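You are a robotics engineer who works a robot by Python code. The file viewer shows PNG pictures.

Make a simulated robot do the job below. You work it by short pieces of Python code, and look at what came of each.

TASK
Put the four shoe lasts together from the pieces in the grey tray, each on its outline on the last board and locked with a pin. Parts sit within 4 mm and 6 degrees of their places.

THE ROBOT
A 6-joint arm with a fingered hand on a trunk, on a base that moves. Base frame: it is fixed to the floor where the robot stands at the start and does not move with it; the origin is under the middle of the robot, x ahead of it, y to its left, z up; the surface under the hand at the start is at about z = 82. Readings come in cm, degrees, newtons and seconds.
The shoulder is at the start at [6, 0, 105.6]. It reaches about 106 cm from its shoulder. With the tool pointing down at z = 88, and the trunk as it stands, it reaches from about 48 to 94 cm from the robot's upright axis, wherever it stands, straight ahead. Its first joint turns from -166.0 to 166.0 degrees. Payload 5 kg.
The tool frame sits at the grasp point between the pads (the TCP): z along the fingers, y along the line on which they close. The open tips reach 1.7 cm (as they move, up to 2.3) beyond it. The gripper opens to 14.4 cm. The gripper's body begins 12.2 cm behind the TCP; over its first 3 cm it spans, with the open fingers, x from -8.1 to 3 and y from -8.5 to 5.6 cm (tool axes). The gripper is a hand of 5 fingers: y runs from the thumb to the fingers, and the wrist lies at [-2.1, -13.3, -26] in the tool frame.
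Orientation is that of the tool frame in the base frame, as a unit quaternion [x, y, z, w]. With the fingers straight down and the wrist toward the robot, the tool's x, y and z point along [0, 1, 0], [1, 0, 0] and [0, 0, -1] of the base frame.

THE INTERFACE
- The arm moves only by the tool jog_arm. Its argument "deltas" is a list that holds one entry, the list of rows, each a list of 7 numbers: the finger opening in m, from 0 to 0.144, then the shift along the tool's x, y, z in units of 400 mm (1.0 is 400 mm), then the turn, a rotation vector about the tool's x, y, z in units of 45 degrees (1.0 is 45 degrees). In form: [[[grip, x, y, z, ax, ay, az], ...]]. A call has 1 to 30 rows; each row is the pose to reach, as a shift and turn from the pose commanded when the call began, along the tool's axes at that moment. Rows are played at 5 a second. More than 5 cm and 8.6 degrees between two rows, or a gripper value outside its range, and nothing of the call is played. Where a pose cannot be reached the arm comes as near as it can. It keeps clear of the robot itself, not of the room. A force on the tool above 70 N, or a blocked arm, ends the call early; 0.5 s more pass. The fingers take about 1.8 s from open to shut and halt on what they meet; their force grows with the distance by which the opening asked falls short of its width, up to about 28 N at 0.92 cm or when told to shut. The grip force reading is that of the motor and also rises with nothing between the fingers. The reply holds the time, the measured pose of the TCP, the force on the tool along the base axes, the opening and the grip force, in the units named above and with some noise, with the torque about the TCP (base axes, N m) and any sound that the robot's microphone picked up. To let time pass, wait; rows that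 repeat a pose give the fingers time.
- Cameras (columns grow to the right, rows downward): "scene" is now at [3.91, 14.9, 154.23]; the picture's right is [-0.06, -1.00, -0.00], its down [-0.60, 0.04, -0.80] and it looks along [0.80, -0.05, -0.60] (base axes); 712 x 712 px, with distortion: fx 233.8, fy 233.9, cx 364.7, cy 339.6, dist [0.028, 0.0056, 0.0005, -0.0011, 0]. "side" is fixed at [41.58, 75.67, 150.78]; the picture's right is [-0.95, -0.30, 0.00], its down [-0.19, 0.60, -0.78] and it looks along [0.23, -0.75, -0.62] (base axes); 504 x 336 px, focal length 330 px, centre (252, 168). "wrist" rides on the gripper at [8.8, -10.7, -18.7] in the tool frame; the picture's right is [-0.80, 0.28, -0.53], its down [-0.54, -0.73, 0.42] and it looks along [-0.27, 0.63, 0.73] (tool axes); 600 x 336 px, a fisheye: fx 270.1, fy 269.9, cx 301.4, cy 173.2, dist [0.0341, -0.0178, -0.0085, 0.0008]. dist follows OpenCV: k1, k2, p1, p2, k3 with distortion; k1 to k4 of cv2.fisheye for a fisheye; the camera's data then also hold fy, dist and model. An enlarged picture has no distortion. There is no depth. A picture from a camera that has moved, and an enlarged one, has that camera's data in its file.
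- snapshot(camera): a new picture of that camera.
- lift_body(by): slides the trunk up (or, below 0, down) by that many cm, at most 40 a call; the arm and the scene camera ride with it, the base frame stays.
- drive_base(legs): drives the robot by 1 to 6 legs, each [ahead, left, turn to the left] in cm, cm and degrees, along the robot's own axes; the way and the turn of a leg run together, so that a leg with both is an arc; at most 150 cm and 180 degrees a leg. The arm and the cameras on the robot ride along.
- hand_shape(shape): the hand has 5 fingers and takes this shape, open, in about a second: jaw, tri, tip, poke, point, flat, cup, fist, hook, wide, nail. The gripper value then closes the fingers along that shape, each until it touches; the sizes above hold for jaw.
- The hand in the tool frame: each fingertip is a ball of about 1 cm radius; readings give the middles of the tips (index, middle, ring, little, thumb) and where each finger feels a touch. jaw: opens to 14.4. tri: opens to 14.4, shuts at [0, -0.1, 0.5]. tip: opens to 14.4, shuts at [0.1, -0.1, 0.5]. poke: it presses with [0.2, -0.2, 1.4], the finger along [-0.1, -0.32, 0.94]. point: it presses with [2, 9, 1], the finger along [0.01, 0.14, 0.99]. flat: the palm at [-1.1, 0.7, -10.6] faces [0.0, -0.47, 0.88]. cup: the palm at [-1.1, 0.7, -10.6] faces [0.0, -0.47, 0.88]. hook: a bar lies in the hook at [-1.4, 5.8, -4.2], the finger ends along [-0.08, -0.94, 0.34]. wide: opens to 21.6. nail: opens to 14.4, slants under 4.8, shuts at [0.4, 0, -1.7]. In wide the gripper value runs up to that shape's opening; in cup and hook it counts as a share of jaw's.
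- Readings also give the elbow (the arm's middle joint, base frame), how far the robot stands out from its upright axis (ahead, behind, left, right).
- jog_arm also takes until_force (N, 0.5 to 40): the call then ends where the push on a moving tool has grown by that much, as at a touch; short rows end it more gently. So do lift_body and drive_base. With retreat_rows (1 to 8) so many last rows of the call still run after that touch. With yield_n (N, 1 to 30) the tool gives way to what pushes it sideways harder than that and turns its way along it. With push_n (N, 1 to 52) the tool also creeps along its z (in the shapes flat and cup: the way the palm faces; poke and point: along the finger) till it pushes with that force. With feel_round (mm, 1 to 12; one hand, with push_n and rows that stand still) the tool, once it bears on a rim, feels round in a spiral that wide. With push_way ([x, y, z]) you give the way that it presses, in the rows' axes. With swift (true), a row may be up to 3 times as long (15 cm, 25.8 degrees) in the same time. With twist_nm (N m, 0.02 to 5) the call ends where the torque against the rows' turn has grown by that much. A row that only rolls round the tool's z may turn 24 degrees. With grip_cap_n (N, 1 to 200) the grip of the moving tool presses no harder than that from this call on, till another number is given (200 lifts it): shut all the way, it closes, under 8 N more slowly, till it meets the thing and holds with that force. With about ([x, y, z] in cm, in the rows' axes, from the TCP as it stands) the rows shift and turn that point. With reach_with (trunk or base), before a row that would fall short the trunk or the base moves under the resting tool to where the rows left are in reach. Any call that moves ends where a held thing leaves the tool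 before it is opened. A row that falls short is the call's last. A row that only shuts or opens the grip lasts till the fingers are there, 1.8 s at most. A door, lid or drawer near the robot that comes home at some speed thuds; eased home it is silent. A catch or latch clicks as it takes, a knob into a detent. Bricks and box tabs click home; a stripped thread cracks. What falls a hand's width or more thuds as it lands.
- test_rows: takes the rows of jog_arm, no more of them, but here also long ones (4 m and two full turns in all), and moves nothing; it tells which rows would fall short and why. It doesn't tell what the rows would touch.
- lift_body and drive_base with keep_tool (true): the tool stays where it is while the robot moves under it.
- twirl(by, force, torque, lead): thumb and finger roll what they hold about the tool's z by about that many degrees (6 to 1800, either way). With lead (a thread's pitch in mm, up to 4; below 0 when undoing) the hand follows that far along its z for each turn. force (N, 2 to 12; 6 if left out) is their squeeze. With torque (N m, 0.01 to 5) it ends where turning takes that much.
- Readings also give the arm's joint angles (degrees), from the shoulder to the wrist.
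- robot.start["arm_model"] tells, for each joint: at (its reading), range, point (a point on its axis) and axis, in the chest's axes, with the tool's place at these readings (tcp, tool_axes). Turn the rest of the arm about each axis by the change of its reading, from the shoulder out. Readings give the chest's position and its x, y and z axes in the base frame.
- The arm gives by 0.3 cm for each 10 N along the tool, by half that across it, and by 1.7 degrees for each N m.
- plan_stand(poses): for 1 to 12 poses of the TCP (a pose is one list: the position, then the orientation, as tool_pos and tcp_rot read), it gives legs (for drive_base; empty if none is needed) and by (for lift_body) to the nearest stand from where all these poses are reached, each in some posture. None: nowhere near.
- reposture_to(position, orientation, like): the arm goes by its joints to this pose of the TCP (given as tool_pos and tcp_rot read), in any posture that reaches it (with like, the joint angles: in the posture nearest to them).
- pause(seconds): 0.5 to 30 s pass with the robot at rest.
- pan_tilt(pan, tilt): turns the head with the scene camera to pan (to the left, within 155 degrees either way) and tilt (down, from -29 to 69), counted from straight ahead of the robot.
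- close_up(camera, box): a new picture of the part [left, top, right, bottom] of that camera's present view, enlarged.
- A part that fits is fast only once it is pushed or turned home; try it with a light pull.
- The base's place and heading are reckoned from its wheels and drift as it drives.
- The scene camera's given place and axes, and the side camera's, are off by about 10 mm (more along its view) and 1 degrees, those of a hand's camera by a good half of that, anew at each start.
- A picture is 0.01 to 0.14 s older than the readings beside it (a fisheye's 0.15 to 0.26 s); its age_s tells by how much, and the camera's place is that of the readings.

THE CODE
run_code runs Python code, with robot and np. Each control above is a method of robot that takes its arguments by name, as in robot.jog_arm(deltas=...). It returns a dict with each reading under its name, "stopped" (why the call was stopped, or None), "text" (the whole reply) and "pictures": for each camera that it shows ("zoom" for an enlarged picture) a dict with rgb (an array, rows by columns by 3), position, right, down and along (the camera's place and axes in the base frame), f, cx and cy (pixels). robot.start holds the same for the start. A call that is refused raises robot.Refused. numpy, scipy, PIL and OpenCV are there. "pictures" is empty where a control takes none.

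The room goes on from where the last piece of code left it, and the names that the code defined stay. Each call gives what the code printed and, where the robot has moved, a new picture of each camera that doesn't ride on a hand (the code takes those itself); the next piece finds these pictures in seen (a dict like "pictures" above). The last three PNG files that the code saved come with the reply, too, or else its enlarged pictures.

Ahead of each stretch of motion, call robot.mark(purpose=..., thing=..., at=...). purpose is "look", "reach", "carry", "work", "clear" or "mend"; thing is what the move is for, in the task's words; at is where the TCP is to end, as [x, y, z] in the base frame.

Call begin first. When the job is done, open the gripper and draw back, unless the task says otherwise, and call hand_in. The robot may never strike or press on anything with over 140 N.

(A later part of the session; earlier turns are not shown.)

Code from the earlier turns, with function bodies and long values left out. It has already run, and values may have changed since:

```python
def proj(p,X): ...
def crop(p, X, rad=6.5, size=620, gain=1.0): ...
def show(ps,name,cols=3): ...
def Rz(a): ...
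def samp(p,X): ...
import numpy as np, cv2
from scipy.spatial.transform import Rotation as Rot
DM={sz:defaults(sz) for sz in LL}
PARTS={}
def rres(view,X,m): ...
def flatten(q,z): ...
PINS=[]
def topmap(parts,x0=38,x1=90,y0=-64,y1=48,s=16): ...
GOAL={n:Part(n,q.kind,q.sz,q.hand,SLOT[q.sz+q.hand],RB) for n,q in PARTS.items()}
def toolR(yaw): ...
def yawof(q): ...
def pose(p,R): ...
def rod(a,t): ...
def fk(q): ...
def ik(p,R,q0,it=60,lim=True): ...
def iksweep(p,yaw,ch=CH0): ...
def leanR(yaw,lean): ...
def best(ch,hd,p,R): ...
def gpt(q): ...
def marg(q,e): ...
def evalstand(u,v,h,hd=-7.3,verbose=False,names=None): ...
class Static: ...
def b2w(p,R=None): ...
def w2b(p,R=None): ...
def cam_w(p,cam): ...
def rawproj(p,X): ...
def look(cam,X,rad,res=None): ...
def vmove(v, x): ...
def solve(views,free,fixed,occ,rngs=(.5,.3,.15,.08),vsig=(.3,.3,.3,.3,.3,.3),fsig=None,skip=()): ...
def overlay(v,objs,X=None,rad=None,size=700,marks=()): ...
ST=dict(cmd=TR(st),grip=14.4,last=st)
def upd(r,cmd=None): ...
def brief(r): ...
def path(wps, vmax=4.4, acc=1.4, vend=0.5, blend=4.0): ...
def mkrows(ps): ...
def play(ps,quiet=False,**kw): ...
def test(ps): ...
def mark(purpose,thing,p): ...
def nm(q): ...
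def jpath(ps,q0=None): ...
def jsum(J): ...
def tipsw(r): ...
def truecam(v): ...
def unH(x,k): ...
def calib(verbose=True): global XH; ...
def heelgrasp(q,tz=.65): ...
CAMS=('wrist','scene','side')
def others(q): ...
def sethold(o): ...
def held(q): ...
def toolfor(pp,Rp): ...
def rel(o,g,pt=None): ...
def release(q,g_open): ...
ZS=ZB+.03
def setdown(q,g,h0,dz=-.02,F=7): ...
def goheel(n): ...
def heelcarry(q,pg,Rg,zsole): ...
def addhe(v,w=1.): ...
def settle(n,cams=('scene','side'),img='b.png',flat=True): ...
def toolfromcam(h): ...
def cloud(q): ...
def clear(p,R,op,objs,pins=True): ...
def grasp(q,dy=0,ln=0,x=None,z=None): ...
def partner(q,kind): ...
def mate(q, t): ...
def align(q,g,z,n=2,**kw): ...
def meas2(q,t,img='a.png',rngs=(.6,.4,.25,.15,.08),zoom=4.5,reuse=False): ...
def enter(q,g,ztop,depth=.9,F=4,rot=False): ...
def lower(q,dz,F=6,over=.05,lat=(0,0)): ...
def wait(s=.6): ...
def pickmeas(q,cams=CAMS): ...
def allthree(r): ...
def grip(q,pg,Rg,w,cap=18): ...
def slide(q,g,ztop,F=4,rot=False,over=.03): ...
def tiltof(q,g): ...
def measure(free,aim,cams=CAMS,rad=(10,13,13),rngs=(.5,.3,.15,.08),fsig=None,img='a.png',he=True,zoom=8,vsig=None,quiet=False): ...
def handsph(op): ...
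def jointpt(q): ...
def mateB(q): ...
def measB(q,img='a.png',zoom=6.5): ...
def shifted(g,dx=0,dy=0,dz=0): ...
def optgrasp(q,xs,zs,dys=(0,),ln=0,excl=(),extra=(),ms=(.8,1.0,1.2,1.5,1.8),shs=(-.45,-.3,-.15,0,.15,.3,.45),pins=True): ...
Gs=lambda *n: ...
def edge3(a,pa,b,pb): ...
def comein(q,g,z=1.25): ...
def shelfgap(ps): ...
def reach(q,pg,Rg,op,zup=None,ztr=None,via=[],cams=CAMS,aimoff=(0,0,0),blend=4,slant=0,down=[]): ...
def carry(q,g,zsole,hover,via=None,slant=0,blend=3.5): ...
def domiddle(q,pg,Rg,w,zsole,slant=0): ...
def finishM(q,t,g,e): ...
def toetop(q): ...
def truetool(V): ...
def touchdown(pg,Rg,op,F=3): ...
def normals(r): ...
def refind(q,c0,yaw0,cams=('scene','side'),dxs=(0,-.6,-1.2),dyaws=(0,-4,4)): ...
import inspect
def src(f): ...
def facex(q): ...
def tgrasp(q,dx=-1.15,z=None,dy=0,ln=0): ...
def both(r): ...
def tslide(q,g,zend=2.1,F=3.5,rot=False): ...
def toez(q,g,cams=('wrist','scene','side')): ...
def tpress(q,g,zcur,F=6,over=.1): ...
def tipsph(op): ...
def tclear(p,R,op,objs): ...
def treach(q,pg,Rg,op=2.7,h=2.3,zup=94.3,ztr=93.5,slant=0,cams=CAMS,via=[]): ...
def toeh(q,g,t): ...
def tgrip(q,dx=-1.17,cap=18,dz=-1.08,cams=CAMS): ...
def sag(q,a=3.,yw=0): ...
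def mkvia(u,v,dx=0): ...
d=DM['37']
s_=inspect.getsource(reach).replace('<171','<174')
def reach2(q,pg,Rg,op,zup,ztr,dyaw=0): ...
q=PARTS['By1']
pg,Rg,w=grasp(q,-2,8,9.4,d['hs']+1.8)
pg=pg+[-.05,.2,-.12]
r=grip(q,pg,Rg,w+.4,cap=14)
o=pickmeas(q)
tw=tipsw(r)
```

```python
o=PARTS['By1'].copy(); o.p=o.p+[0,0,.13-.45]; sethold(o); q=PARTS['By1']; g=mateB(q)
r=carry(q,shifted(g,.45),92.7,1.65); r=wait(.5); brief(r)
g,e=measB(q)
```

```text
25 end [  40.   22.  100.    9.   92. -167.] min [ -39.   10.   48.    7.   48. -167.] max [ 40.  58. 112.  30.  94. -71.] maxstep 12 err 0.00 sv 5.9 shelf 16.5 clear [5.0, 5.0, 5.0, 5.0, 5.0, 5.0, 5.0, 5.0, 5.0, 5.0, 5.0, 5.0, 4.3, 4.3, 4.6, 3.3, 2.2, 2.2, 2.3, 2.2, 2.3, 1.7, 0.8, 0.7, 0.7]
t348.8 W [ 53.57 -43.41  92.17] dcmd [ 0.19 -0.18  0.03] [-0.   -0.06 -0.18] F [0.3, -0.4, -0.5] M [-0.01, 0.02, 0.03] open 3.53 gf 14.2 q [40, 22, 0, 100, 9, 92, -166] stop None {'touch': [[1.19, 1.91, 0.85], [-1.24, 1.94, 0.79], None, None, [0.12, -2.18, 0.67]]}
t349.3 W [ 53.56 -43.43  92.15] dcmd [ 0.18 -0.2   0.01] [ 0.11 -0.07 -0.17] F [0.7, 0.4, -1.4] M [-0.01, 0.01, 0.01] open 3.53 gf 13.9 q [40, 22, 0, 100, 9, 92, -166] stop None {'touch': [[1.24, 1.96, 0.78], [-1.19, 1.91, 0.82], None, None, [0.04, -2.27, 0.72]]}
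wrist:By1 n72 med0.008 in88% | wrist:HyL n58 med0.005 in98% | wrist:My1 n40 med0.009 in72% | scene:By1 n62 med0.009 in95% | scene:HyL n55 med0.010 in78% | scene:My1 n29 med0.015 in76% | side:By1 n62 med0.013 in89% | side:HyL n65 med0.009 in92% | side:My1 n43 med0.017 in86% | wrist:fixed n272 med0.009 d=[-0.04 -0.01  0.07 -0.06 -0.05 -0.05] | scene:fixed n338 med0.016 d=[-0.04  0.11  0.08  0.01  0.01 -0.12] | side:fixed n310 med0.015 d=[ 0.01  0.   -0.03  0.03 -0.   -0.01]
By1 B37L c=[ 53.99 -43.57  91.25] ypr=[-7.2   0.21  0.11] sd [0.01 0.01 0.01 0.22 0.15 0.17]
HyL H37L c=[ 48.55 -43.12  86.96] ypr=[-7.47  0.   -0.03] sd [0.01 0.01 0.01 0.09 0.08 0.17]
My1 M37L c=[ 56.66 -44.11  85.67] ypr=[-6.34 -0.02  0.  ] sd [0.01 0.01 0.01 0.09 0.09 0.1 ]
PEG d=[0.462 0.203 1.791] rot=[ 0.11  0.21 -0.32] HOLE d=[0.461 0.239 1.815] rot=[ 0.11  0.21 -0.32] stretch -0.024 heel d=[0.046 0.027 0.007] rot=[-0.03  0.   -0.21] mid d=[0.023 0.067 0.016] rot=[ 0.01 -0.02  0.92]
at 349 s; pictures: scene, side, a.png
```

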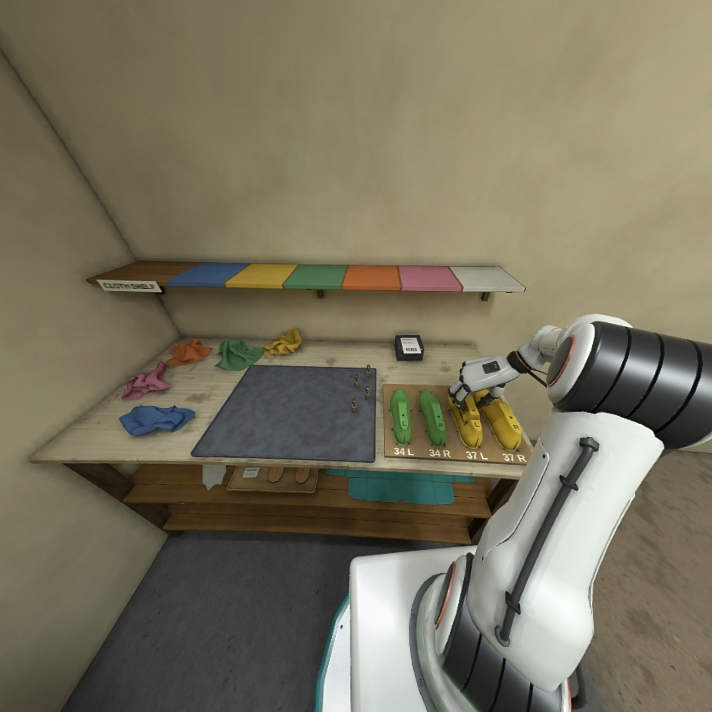

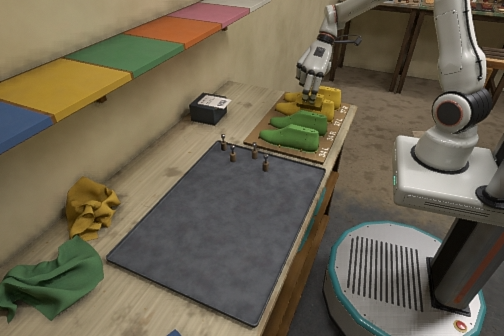

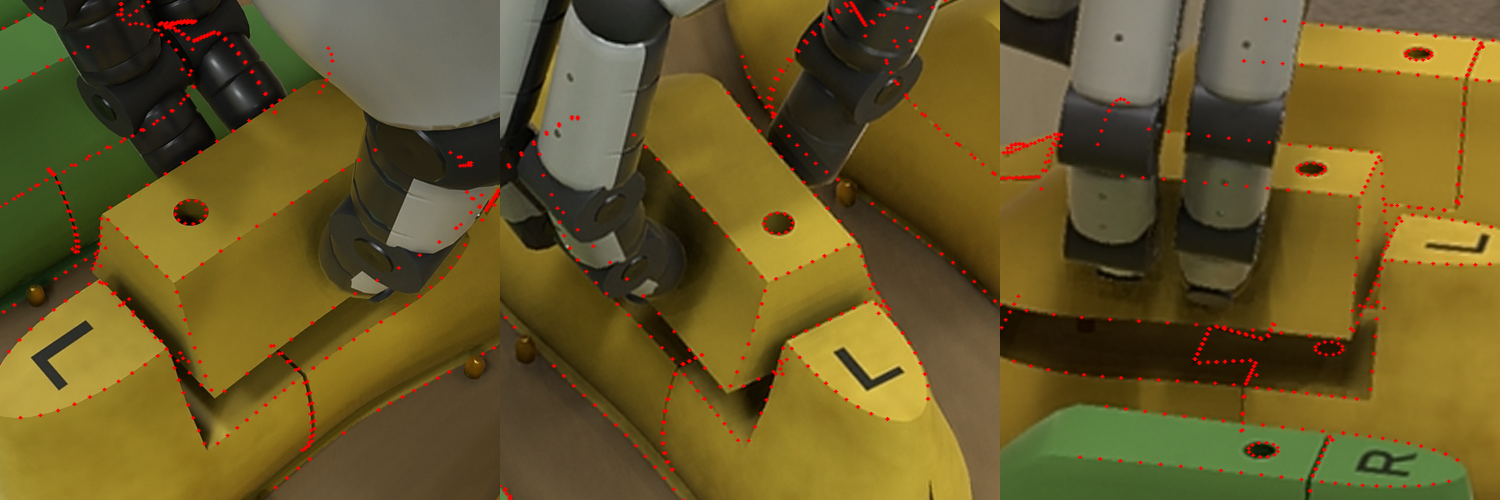

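```python
r=align(q,shifted(g,.02),1.2,n=3,until_force=4); r=wait(.5); brief(r); g,e=measB(q)
```

```text
t350.2 W [ 53.11 -43.59  91.36] dcmd [ 0.21 -0.2  -0.17] [ 0.22  0.25 -0.04] F [0.0, 0.5, -1.3] M [0.01, -0.04, -0.02] open 3.53 gf 13.9 q [40, 23, 0, 100, 9, 91, -167] stop None {'touch': [[1.19, 1.85, 0.77], [-1.2, 1.9, 0.82], None, None, [0.04, -2.2, 0.68]]}
t350.7 W [ 53.12 -43.59  91.39] dcmd [ 0.22 -0.2  -0.14] [ 0.22  0.25 -0.04] F [0.3, 0.4, -0.9] M [0.04, -0.01, -0.01] open 3.53 gf 14.7 q [40, 23, 0, 100, 9, 91, -167] stop None {'touch': [[1.21, 1.86, 0.79], [-1.24, 1.9, 0.84], None, None, [0.11, -2.22, 0.74]]}
wrist:By1 n60 med0.008 in88% | wrist:HyL n56 med0.011 in96% | wrist:My1 n31 med0.012 in84% | scene:By1 n66 med0.010 in86% | scene:HyL n56 med0.010 in95% | scene:My1 n24 med0.009 in79% | side:By1 n58 med0.014 in81% | side:HyL n51 med0.009 in90% | side:My1 n41 med0.011 in78% | wrist:fixed n278 med0.013 d=[ 0.04 -0.08  0.11 -0.03 -0.05  0.07] | scene:fixed n367 med0.016 d=[-0.06  0.12  0.09  0.06 -0.11 -0.11] | side:fixed n316 med0.015 d=[-0.05  0.   -0.04  0.02 -0.    0.01]
By1 B37L c=[ 53.41 -43.71  90.57] ypr=[-6.7   0.03  0.21] sd [0.01 0.01 0.01 0.26 0.17 0.17]
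HyL H37L c=[ 48.5  -43.1   86.96] ypr=[-7.48 -0.05 -0.02] sd [0.01 0.01 0.01 0.09 0.09 0.17]
My1 M37L c=[ 56.66 -44.15  85.66] ypr=[-7.1  -0.01 -0.  ] sd [0.02 0.01 0.01 0.09 0.09 0.13]
PEG d=[-0.069  0.059  1.12 ] rot=[0.21 0.03 0.58] HOLE d=[-0.067 -0.007  1.122] rot=[0.21 0.03 0.58] stretch 0.033 heel d=[-0.005  0.036  0.013] rot=[-0.02 -0.05 -0.22] mid d=[0.029 0.029 0.012] rot=[-0.   -0.01  0.16]
at 351 s; pictures: scene, side, a.png
```

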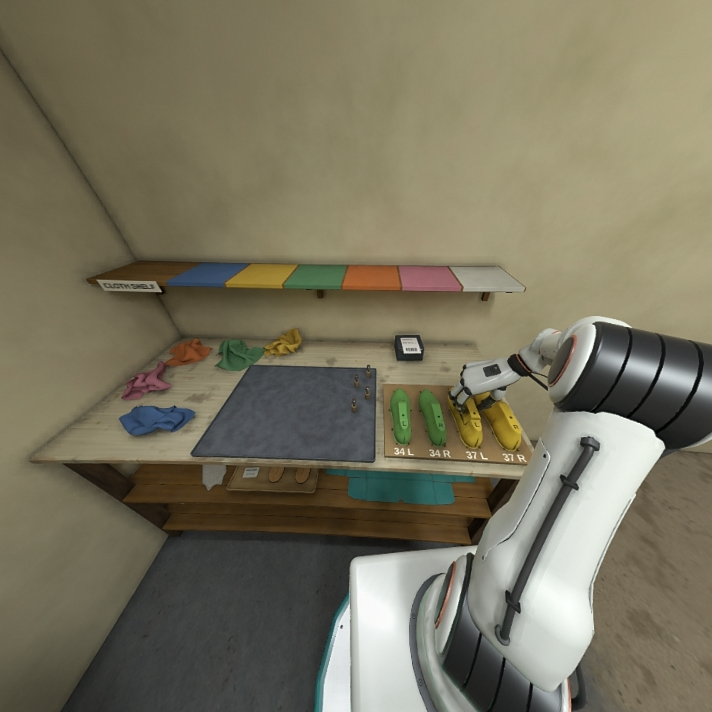

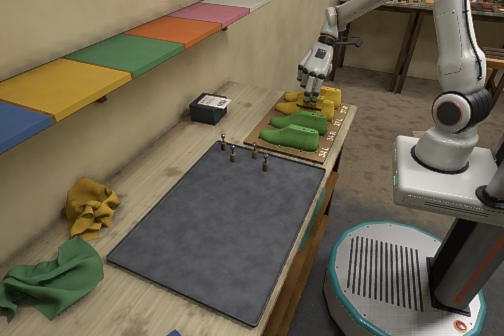

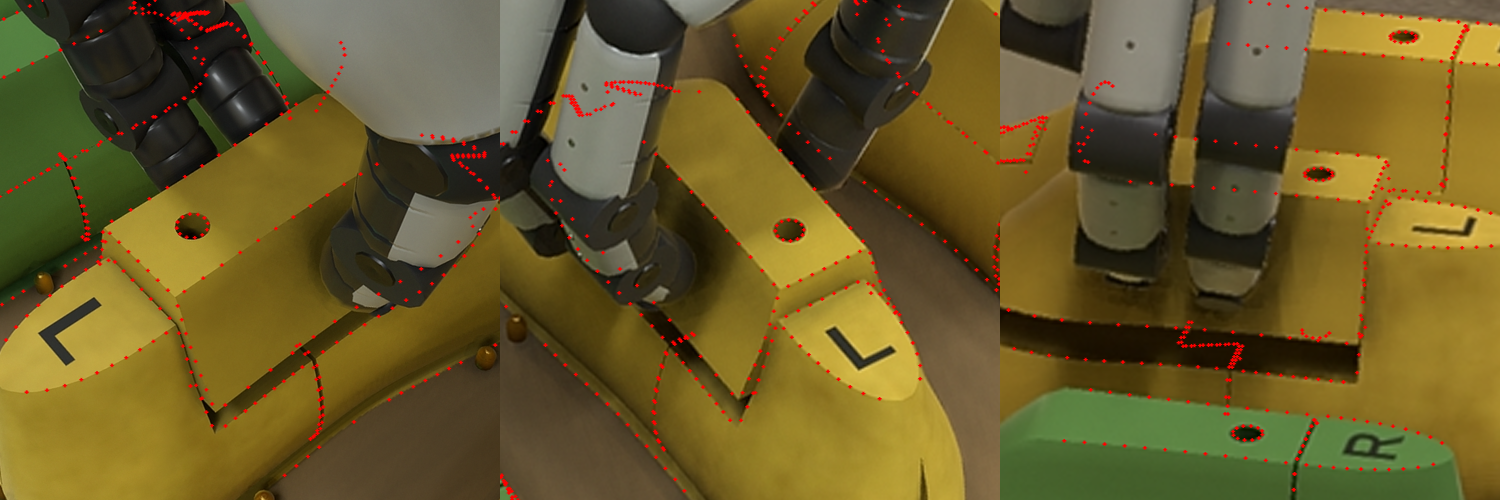

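```python
r=slide(q,shifted(g,0,.04),.97,over=.1); g,e=measB(q)
```

```text
t353.5 W [ 53.24 -43.45  90.41] dcmd [ 0.27 -0.03  0.1 ] [ 0.22  0.25 -0.04] F [-0.4, -0.2, 1.4] M [0.03, 0.01, 0.0] open 3.35 gf 14.1 q [40, 24, 0, 100, 10, 90, -167] stop None {'touch': [[1.22, 1.94, 0.84], [-1.14, 1.88, 0.82], None, None, [0.08, -2.17, 0.7]]}
wrist:By1 n59 med0.012 in78% | wrist:HyL n52 med0.008 in98% | wrist:My1 n24 med0.013 in83% | scene:By1 n51 med0.006 in96% | scene:HyL n44 med0.007 in93% | scene:My1 n11 med0.020 in73% | side:By1 n44 med0.017 in80% | side:HyL n37 med0.005 in100% | side:My1 n26 med0.033 in46% | wrist:fixed n279 med0.015 d=[ 0.07  0.03  0.03 -0.26 -0.2   0.03] | scene:fixed n352 med0.016 d=[-0.01  0.1   0.05  0.05 -0.03 -0.13] | side:fixed n345 med0.016 d=[-0.   -0.   -0.03  0.03 -0.01 -0.02]
By1 B37L c=[ 53.54 -43.69  89.46] ypr=[-7.39  0.04 -0.29] sd [0.01 0.02 0.02 0.34 0.22 0.17]
HyL H37L c=[ 48.51 -43.09  86.97] ypr=[-7.58 -0.01 -0.04] sd [0.01 0.01 0.01 0.09 0.09 0.21]
My1 M37L c=[ 56.7  -44.27  85.64] ypr=[-8.27  0.03  0.01] sd [0.02 0.01 0.02 0.1  0.09 0.15]
PEG d=[0.021 0.163 0.011] rot=[-0.29  0.03  0.98] HOLE d=[0.026 0.053 0.016] rot=[-0.29  0.03  0.98] stretch 0.073 heel d=[0.005 0.047 0.017] rot=[-0.04 -0.01 -0.31] mid d=[ 0.077 -0.088 -0.012] rot=[ 0.01  0.03 -1.01]
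at 354 s; pictures: scene, side, a.png
```

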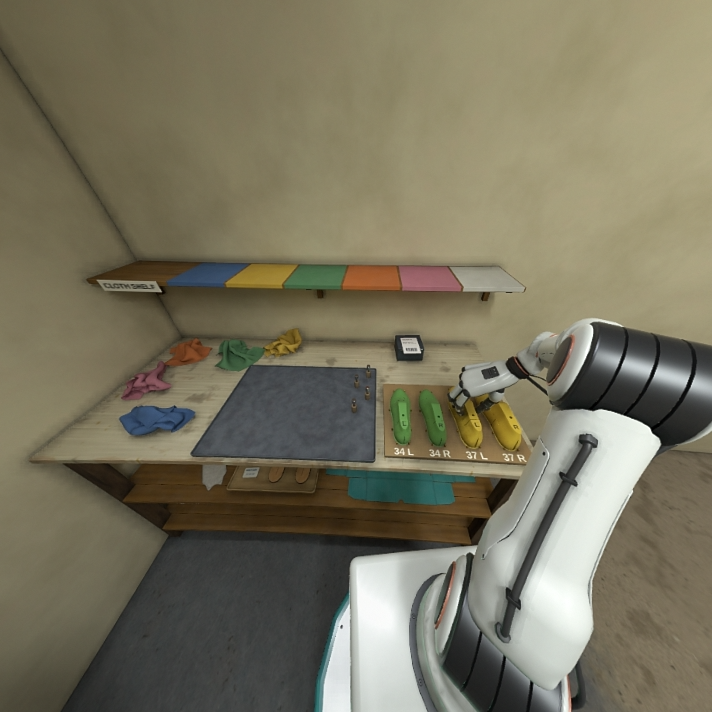

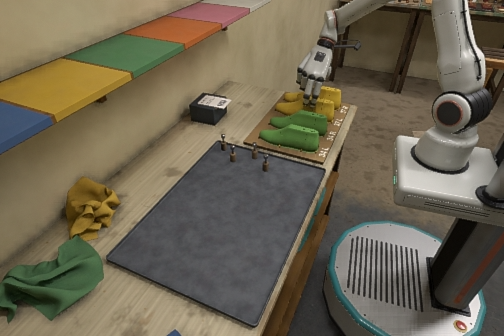

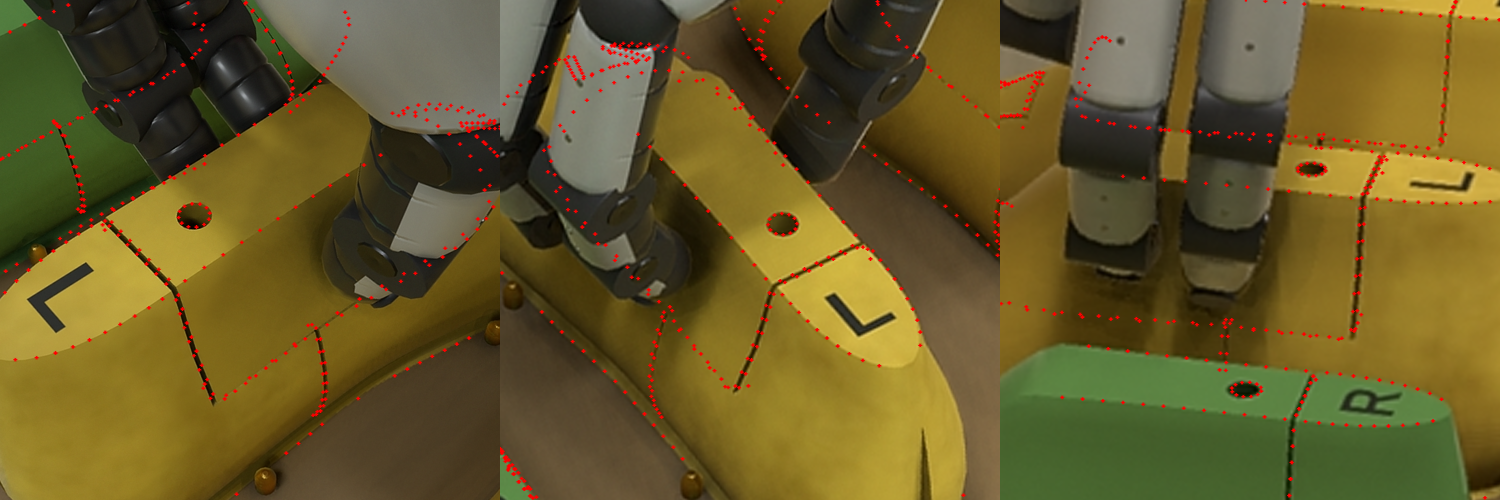

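```python
o=held(q); flatten(o,ZS+d['hs']); PARTS['By1']=o
m=PARTS['My1']; G=GOAL['My1']; m2=G.copy(); m2.R=Rz(-6.45); m2.p=G.w(G.cen())+G.R@[.03,.07,0]-m2.R@G.cen(); PARTS['My1']=m2
r=release(q,5.3); brief(r)
ims=[]
for cam in ('scene','side'):
    for c in PINS: v=look(cam,np.r_[c[:2],85.8],4.2); ims.append(crop(v,v['aim'],3.8,400,1.25))
show(ims,'a.png',4)
```

```text
t355.2 W [ 53.24 -43.61  90.32] dcmd [ 0.27 -0.19  0.01] [ 0.22  0.25 -0.04] F [0.6, -0.3, 0.1] M [0.02, -0.01, -0.01] open 5.19 gf 0.0 q [40, 24, 0, 101, 10, 90, -167] stop None {}
at 355 s; pictures: scene, side, a.png
```

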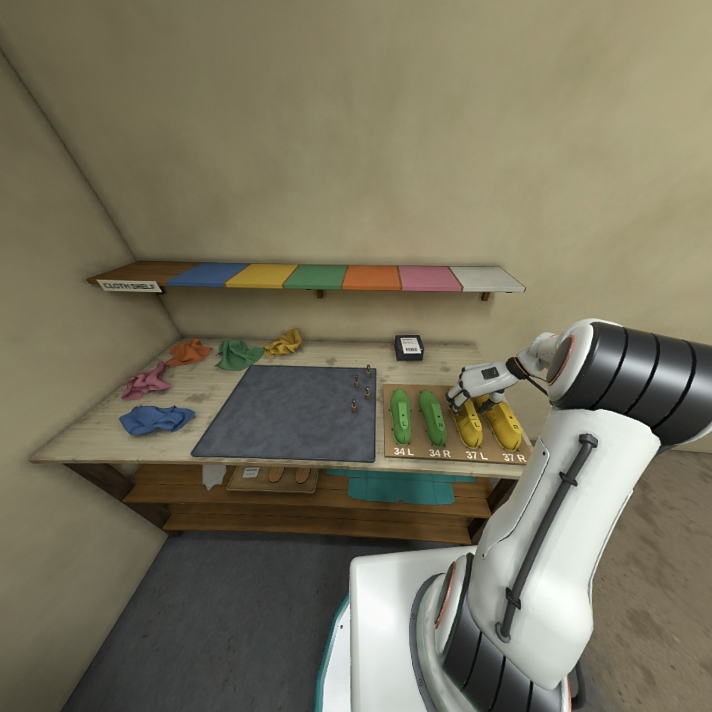

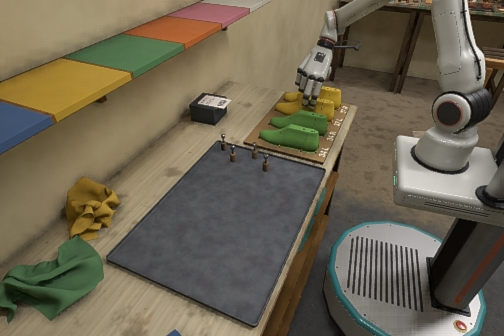

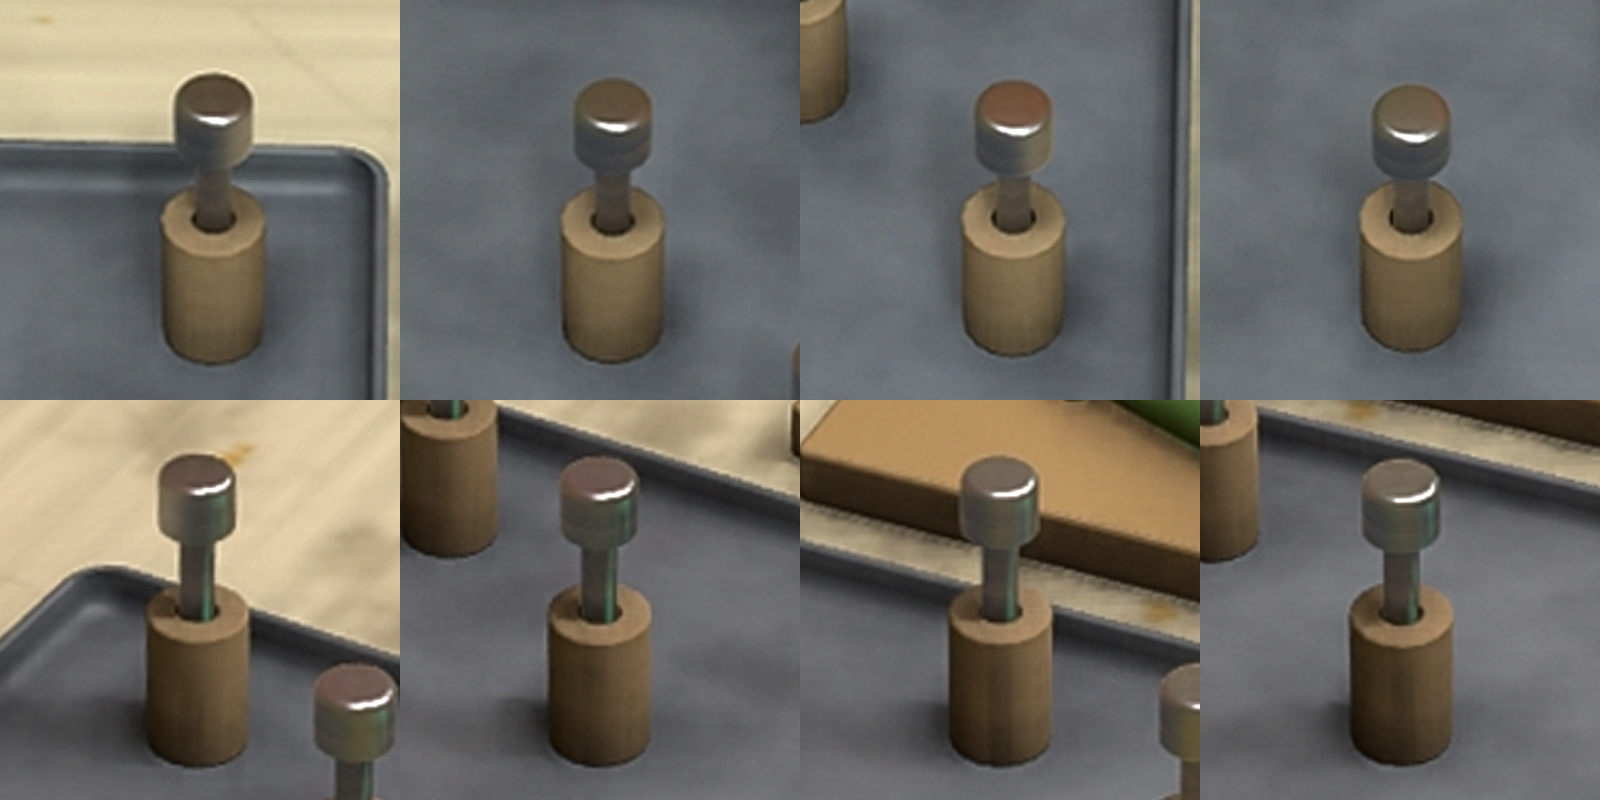

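```python
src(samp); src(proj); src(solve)
LAST={'37R':'By2','37L':'By1','34R':'Bg1','34L':'Bg2'}
def holew(b): d=DM[b.sz]; return b.w(np.array([d['xf']-d['xh'],0,d['ht']]))
for k,n in LAST.items(): print(k,holew(PARTS[n]).round(2))
def pinR(yaw,ln=0): return Rz(yaw)@Rot.from_euler('y',-ln,degrees=True).as_matrix()@toolR(0)
for i,k,y0 in ((3,'37R',-22),(2,'37L',-22),(1,'34R',-22),(1,'34R',-35),(0,'34L',-22),(0,'34L',-40),(0,'34L',-50)):
    c=PINS[i]; H=holew(PARTS[LAST[k]]); R0=pinR(y0); R1=pinR(-22)
    ps=path([(np.r_[c[:2],93.5],R0,2.7),(np.r_[c[:2],88.6],R0,2.7),(np.r_[c[:2],92.5],R0,2.7),(np.r_[c[:2]-[3,0],97.5],R0,0),(H+[0,0,7.2],R1,0),(H+[0,0,1],R1,0)])
    J=jpath(ps); print(i,k,y0,jsum(J),shelfgap(ps))
```

```text
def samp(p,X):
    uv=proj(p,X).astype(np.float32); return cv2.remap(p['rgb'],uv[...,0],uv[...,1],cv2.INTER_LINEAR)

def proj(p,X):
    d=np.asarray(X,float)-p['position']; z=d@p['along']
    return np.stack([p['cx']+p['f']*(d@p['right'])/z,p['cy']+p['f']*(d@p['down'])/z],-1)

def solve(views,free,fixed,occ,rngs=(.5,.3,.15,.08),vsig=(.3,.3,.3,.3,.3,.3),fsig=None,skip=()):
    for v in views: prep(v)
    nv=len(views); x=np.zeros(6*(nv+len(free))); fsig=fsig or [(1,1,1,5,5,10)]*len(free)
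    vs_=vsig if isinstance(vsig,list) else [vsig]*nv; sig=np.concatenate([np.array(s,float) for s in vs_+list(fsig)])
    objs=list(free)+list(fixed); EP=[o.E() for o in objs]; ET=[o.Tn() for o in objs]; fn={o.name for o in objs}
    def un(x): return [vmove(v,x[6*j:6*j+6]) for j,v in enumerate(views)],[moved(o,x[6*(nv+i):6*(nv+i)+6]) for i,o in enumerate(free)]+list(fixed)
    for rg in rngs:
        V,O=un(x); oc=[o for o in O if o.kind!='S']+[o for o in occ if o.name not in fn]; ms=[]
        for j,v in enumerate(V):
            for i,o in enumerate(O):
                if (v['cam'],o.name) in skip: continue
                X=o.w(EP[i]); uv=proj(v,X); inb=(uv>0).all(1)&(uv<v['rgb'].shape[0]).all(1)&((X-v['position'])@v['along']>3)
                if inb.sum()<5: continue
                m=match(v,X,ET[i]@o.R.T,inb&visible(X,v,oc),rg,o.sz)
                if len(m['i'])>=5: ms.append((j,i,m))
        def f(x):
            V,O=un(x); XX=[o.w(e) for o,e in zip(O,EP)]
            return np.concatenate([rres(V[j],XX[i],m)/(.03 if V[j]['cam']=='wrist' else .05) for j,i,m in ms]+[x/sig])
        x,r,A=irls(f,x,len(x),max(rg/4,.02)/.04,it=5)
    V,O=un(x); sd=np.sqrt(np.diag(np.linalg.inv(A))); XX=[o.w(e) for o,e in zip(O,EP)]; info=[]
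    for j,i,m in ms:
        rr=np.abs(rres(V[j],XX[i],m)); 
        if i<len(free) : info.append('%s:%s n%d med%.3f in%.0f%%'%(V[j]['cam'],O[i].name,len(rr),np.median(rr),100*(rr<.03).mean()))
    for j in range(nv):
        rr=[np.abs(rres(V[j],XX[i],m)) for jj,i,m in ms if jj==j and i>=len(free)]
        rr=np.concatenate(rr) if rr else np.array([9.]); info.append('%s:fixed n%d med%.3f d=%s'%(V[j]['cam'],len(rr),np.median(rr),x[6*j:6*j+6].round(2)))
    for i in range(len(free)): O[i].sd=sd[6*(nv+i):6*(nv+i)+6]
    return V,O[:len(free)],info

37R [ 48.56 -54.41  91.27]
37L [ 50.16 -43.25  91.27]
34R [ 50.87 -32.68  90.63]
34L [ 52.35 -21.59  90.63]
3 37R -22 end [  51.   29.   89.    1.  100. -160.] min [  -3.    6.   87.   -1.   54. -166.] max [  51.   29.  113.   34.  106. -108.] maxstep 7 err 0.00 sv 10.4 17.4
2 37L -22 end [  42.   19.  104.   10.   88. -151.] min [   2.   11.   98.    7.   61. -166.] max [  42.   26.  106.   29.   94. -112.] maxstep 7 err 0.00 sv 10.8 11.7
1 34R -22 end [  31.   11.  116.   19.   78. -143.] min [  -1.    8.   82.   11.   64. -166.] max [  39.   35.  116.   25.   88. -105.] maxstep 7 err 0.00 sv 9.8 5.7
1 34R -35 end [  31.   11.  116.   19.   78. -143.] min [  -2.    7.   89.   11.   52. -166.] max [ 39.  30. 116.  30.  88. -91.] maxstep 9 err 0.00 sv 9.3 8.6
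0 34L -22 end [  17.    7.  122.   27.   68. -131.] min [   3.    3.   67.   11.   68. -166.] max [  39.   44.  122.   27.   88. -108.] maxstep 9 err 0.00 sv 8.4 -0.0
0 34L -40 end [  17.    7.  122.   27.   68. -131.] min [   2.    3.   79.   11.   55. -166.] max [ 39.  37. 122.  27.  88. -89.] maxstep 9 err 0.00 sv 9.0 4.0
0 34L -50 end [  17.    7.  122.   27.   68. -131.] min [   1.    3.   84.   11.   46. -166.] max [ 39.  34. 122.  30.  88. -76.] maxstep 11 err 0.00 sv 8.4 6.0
at 355 s; pictures: none, as the robot has not moved
```

```python
from scipy.ndimage import gaussian_filter1d
from scipy.optimize import least_squares
PL=dict(L=6.1,hh=1.17,rh=.735,rs=.33)
def pinedges(v,T,a,ss,rs,rg):
    out=[]; u=np.arange(-1.6,1.6001,.01)
    for s,r_ in zip(ss,rs):
        C=T-a*s; vd=C-v['position']; n=np.cross(a,vd); n/=np.linalg.norm(n)
        G=C+np.linspace(-.15,.15,7)[:,None,None]*a+u[None,:,None]*n; I=samp(v,G).astype(float)
        if I.sum(2).min()==0: continue
        I=np.log(I.mean(0)+12); sg=2. if v['cam']=='wrist' else 3.5
        Y=I.mean(1,keepdims=True); F=np.c_[Y*.6,(I-Y)*2.]; g=np.linalg.norm(gaussian_filter1d(F,sg,axis=0,order=1),axis=1)*sg
        ds=np.arange(-rg,rg+1e-6,.005); gl=np.interp(ds-r_,u,g); gr=np.interp(ds+r_,u,g); sc=np.sqrt(gl)+np.sqrt(gr); k=sc.argmax()
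        if 0<k<len(ds)-1 and min(gl[k],gr[k])>.02: out.append((s,C+n*ds[k],n,min(min(gl[k],gr[k])/.08,1)*(1/.015 if v['cam']=='wrist' else 1/.022),v['cam']))
    return out
def pinfit(V,T,a,smax,rgs=(.45,.2,.1),head=False,asig=8,smin=1.9):
    T=T.copy(); a=a.copy(); ss=list(np.arange(smax,smin-.01,-.3)); rs=[PL['rs']]*len(ss)
    if head: ss+=[.45,.7,.95]; rs+=[PL['rh']]*3
    a0=a.copy()
    for rg in rgs:
        M=sum([pinedges(v,T,a,ss,rs,rg) for v in V],[])
        def un(x): aa=a+[x[2],x[3],0]; return T+[x[0],x[1],0],aa/np.linalg.norm(aa)
        def f(x):
            t_,a_=un(x); return np.r_[[((t_-a_*s-X)@n)*w for s,X,n,w,_ in M],x[:2]/1.,(a_-a0)[:2]/np.radians(asig)]
        x=least_squares(f,np.zeros(4),loss='soft_l1',f_scale=3).x; x=least_squares(f,x,loss='cauchy',f_scale=1.5).x; T,a=un(x)
    rr={}
    for s,X,n,w,c in M: rr.setdefault(c,[]).append(abs((T-a*s-X)@n))
    print(' '.join('%s n%d med%.3f in%d%%'%(c,len(e),np.median(e),100*np.mean(np.array(e)<.03)) for c,e in rr.items()),'top',T.round(2),'tilt',np.degrees(a[:2]).round(2)); return T,a
def pinpts(v,T,a,L=None):
    L=L or PL['L']; n=np.cross(a,T-v['position']); n/=np.linalg.norm(n); m=np.cross(a,n); th=np.linspace(0,2*np.pi,24,endpoint=False); ring=np.outer(np.cos(th),n)+np.outer(np.sin(th),m)
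    P=[T-a*s+n*sg*PL['rs'] for s in np.arange(1.4,L,.3) for sg in (-1,1)]+list(T-a*.1+ring*PL['rh'])+list(T-a*PL['hh']+ring*PL['rh'])+list(T-a*L+ring[::2]*PL['rs']); return np.array(P)
def pinshow(V,T,a,X,rad,objs=(),name='a.png',L=None,raw=False,size=500):
    ims=[]
    for v in V:
        im=overlay(v,list(objs),X=X,rad=rad,size=size); c=crop(v,X,rad,size)
        for u in proj(c,pinpts(v,T,a,L)): cv2.circle(im,(int(u[0]*8),int(u[1]*8)),9,(0,255,255),-1,cv2.LINE_AA,3)
        ims.append(im)
    if raw: ims+=[crop(v,X,rad,size,1.2)['rgb'] for v in V]
    show(ims,name,len(V))
def pinclear(ps):
    cl={}
    for p,R,gg in ps:
        for k,v in tclear(p,R,gg,list(PARTS.values())).items(): cl[k]=min(v,cl.get(k,9))
    return cl
p0,R0=b2w(*ST['cmd']); pu=np.r_[p0[:2]+[.3,.8],95.]; mark('clear',nm(PARTS['By1']),pu)
r=play(path([(pu,Rz(-2)@R0,5.3)],vend=.9),quiet=True)
i=3; c=PINS[i]; Rg=pinR(-22); pg=np.r_[c[:2],88.1]-Rg@[.08,0,.47]; mark('reach','pin',pg)
r=robot.hand_shape(shape='tip'); ST['grip']=14.4; upd(r)
op=2.7; ps=path([(np.r_[pg[:2],94.],Rg,op),(pg+[0,0,1.8],Rg,op)],blend=3.5,vend=.35); ps=[(p,R,14.4+(op-14.4)*np.clip((j+1)/8,0,1)) for j,(p,R,_) in enumerate(ps)]
J=jpath(ps); cl=pinclear(ps); print(len(ps),jsum(J),shelfgap(ps),cl); assert min(list(cl.values())+[1])>.3 and J[:,6].max()<.1
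r=play(ps); print(r['fingertips'])
V=[look(cam,np.r_[c[:2],87.5],6) for cam in CAMS]; T,a=pinfit(V,np.r_[c[:2],88.6],np.array([0,0,1.]),2.7,head=True,asig=1); pinshow(V,T,a,np.r_[c[:2],87.8],4.5)
tw=tipsw(r); print([(Rg.T@(tw[j]-T)).round(2) for j in (0,4)])
```

```text
13 end [  -3.   18.  109.   34.   55. -112.] min [  -3.   12.  101.    9.   55. -163.] max [  39.   18.  111.   34.   92. -110.] maxstep 7 err 0.00 sv 10.4 17.2 {'pin3': 1.19}
t361.6 W [61.66 -6.26 90.28] dcmd [ 0.06 -0.13 -0.09] [-0.    0.15  0.06] F [-0.4, 0.4, 0.1] M [0.0, 0.01, 0.02] open 2.46 gf 0.1 q [-3, 18, 0, 108, 34, 55, -112] stop None {}
[[-0.07, 2.33, 0.59], [-1.24, -0.62, -6.67], [-3.47, -0.98, -7.89], [-5.22, -1.04, -8.81], [-0.04, -2.52, 0.42]]
wrist n3 med0.019 in66% scene n4 med0.022 in50% side n4 med0.007 in100% top [61.53 -6.32 88.6 ] tilt [ 0.16 -1.83]
[array([-0.16,  2.44, -1.08]), array([-0.13, -2.41, -1.26])]
at 362 s; pictures: scene, side, a.png
```

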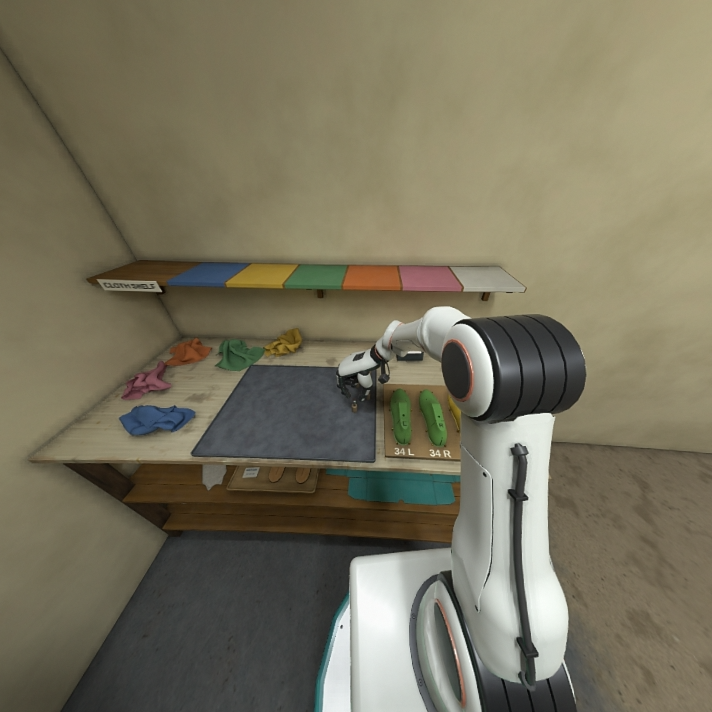

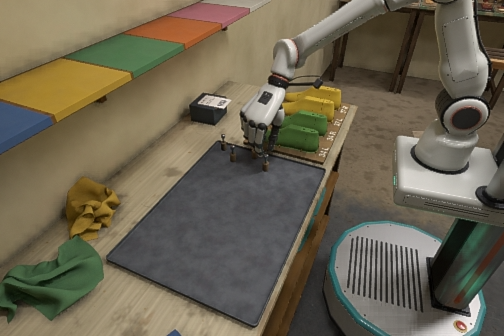

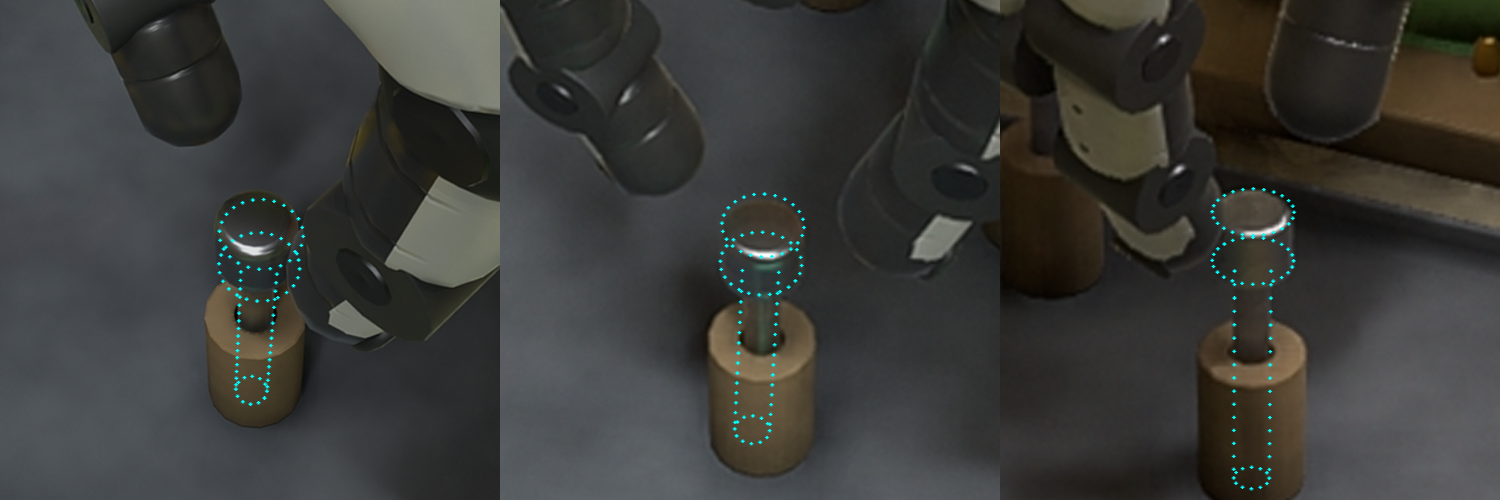

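```python
def pinviews(X,rad=6):
    V=[look(cam,X,rad) for cam in CAMS]; V[1]=vmove(V[1],np.array([.03,.21,.2,0,0,0])); return V
def pingrip(T,cap=9,dz=-.5):
    r=ST['last']; pc,Rc=b2w(*ST['cmd']); tw=tipsw(r); mid=(tw[0]+tw[4])/2; D=T+[0,0,dz]-mid+Rc[:,0]*-.06; op=ST['grip']; print('D',D.round(2))
    ps=[(pc+np.r_[D[:2]*a_,D[2]*b_],Rc,op) for a_,b_ in ((.6,.15),(1,.45),(1,.8),(1,1))]+[(pc+D,Rc,0)]
    mark('reach','pin',pc+D); r=play(ps,grip_cap_n=cap)
    if not both(r) or r['grasp_force']<cap*.8: r=wait(.5); brief(r)
    print(r['fingertips']); normals(r); return r
V=pinviews(np.r_[c[:2],87.5]); T,a=pinfit(V,np.r_[c[:2],88.6],np.array([0,0,1.]),2.7,head=True,asig=.3,rgs=(.25,.12))
T[:2]=(T[:2]+c[:2])/2; r=pingrip(T)
V=pinviews(np.r_[c[:2],87.5]); T,a=pinfit(V,T,np.array([0,0,1.]),2.8,head=False,asig=2,rgs=(.25,.12)); pinshow(V,T,a,np.r_[c[:2],87.3],4,raw=True)
```

```text
wrist n3 med0.028 in66% scene n3 med0.110 in0% side n6 med0.017 in66% top [61.54 -6.21 88.6 ] tilt [-0.02 -0.01]
D [-0.09  0.19 -1.67]
t363.8 W [61.6  -6.01 88.81] dcmd [ 0.08 -0.07  0.11] [-0.    0.15  0.06] F [0.1, 0.3, 0.9] M [0.01, -0.04, -0.02] open 1.06 gf 9.3 q [-3, 20, 0, 109, 36, 53, -113] stop None {'touch': [[0.11, 0.59, 0.63], None, None, None, [0.11, -0.84, 0.42]]}
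[[0.05, 1.46, 0.65], [-1.22, -0.59, -6.95], [-3.53, -0.96, -8.21], [-5.09, -1.05, -8.92], [0.01, -1.7, 0.37]]
0 down -1 plan 4 len 0.87
4 down 3 plan 7 len 0.87
wrist n3 med0.030 in33% scene n4 med0.018 in100% side n2 med0.010 in100% top [61.54 -6.19 88.6 ] tilt [ 0.64 -0.54]
at 364 s; pictures: scene, side, a.png
```

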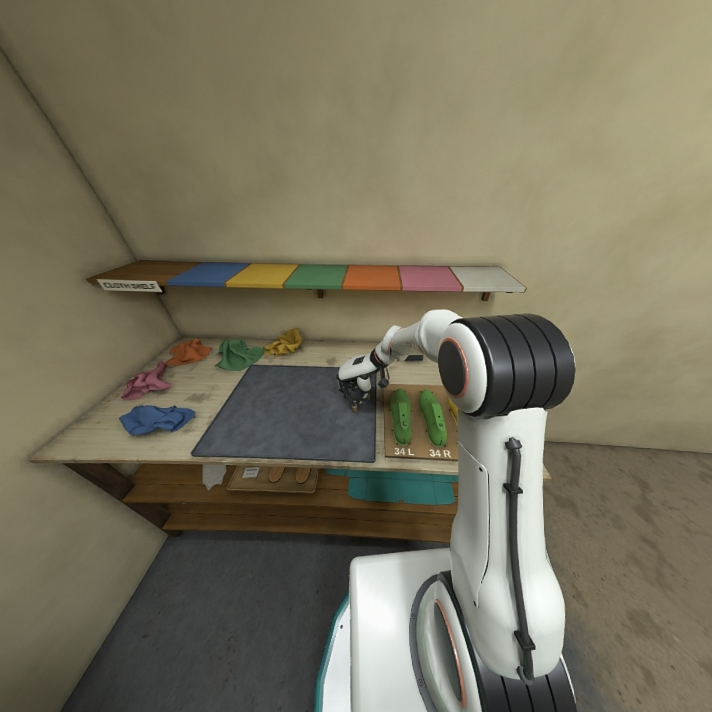

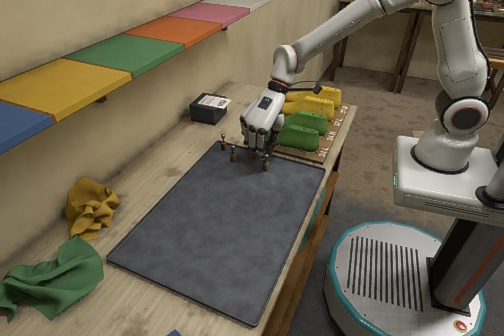

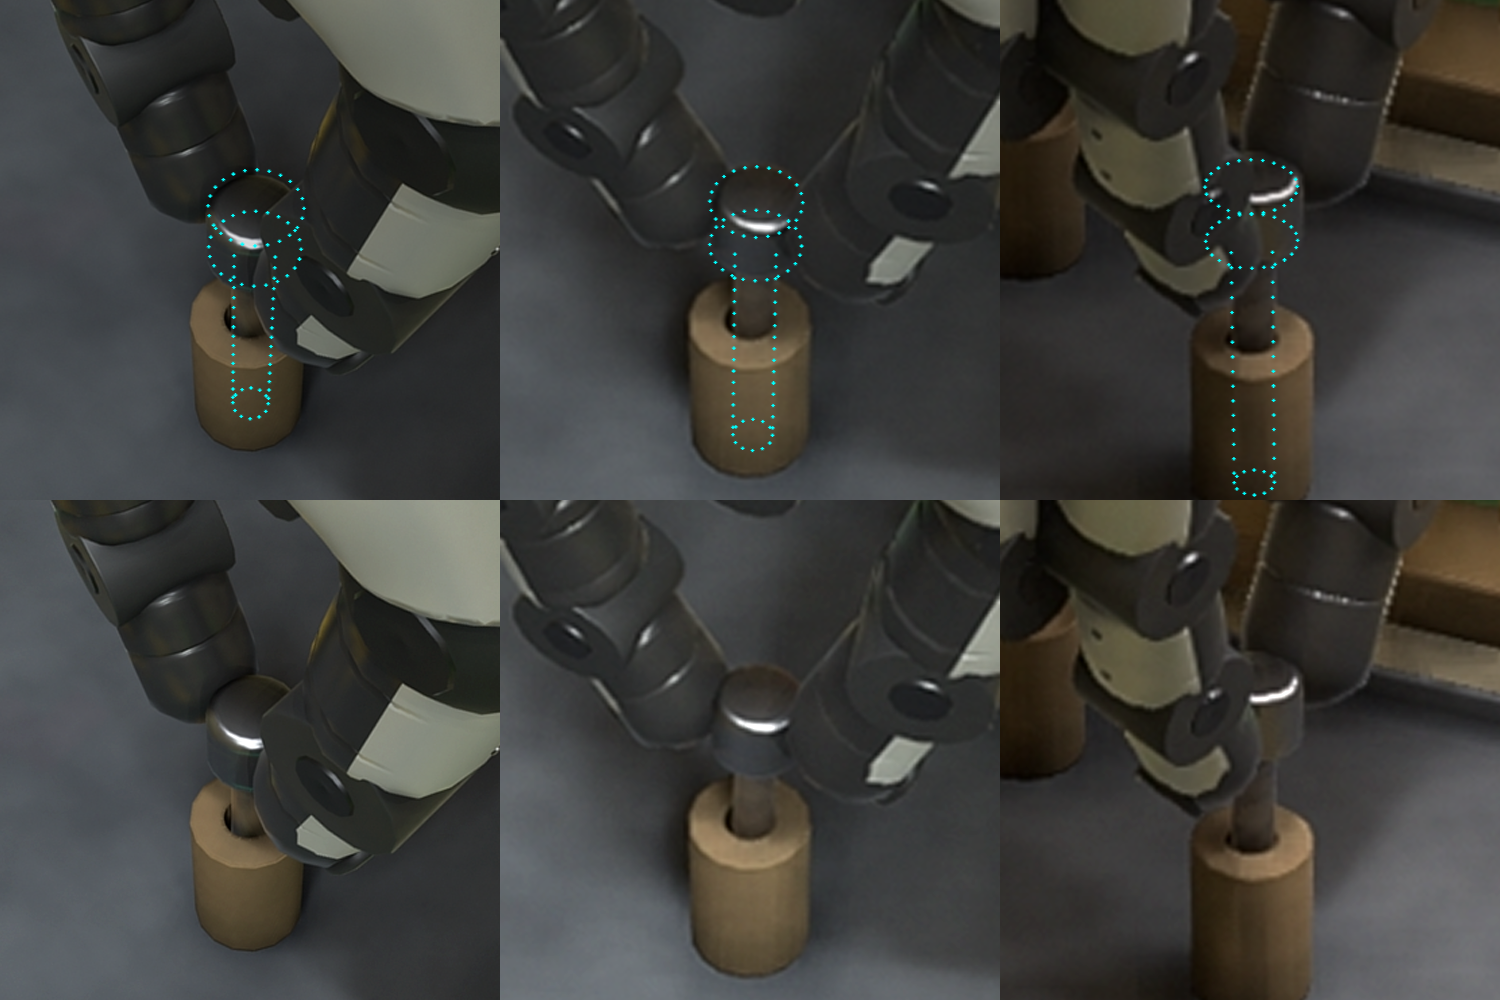

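```python
def setpin(T,a): p,R=b2w(*ST['cmd']); ST['pin']=(R.T@(T-p),R.T@a)
def heldpin(): p,R=b2w(*ST['cmd']); return p+R@ST['pin'][0],R@ST['pin'][1]
setpin(T,a); p0,R0=b2w(*ST['cmd']); mark('carry','pin',p0+[0,0,4.8])
r=play([(p0+[0,0,z],R0,0) for z in (.3,.9,1.7,2.5,3.3,4.1,4.6,4.8)]); print(r['fingertips'])
T,a=heldpin(); V=pinviews(T-a*4,7); T,a=pinfit(V,T,a,5.0,asig=4); pinshow(V,T,a,T-a*4.5,5.5,raw=True)
```

```text
t365.7 W [61.61 -6.13 93.54] dcmd [ 0.09 -0.19  0.05] [-0.02  0.04  0.06] F [-0.3, 0.1, 0.3] M [-0.03, -0.02, 0.01] open 1.07 gf 8.9 q [-3, 16, 0, 107, 30, 58, -109] stop None {'touch': [[0.12, 0.63, 0.66], None, None, None, [0.09, -0.84, 0.42]]}
[[0.27, 1.4, 0.59], [-1.16, -0.34, -8.31], [-3.49, -0.71, -9.27], [-5.28, -0.76, -10.03], [0.01, -1.7, 0.37]]
wrist n6 med0.008 in100% scene n6 med0.019 in66% side n11 med0.007 in81% top [61.4  -6.23 93.4 ] tilt [-0.87 -0.13]
at 366 s; pictures: scene, side, a.png
```

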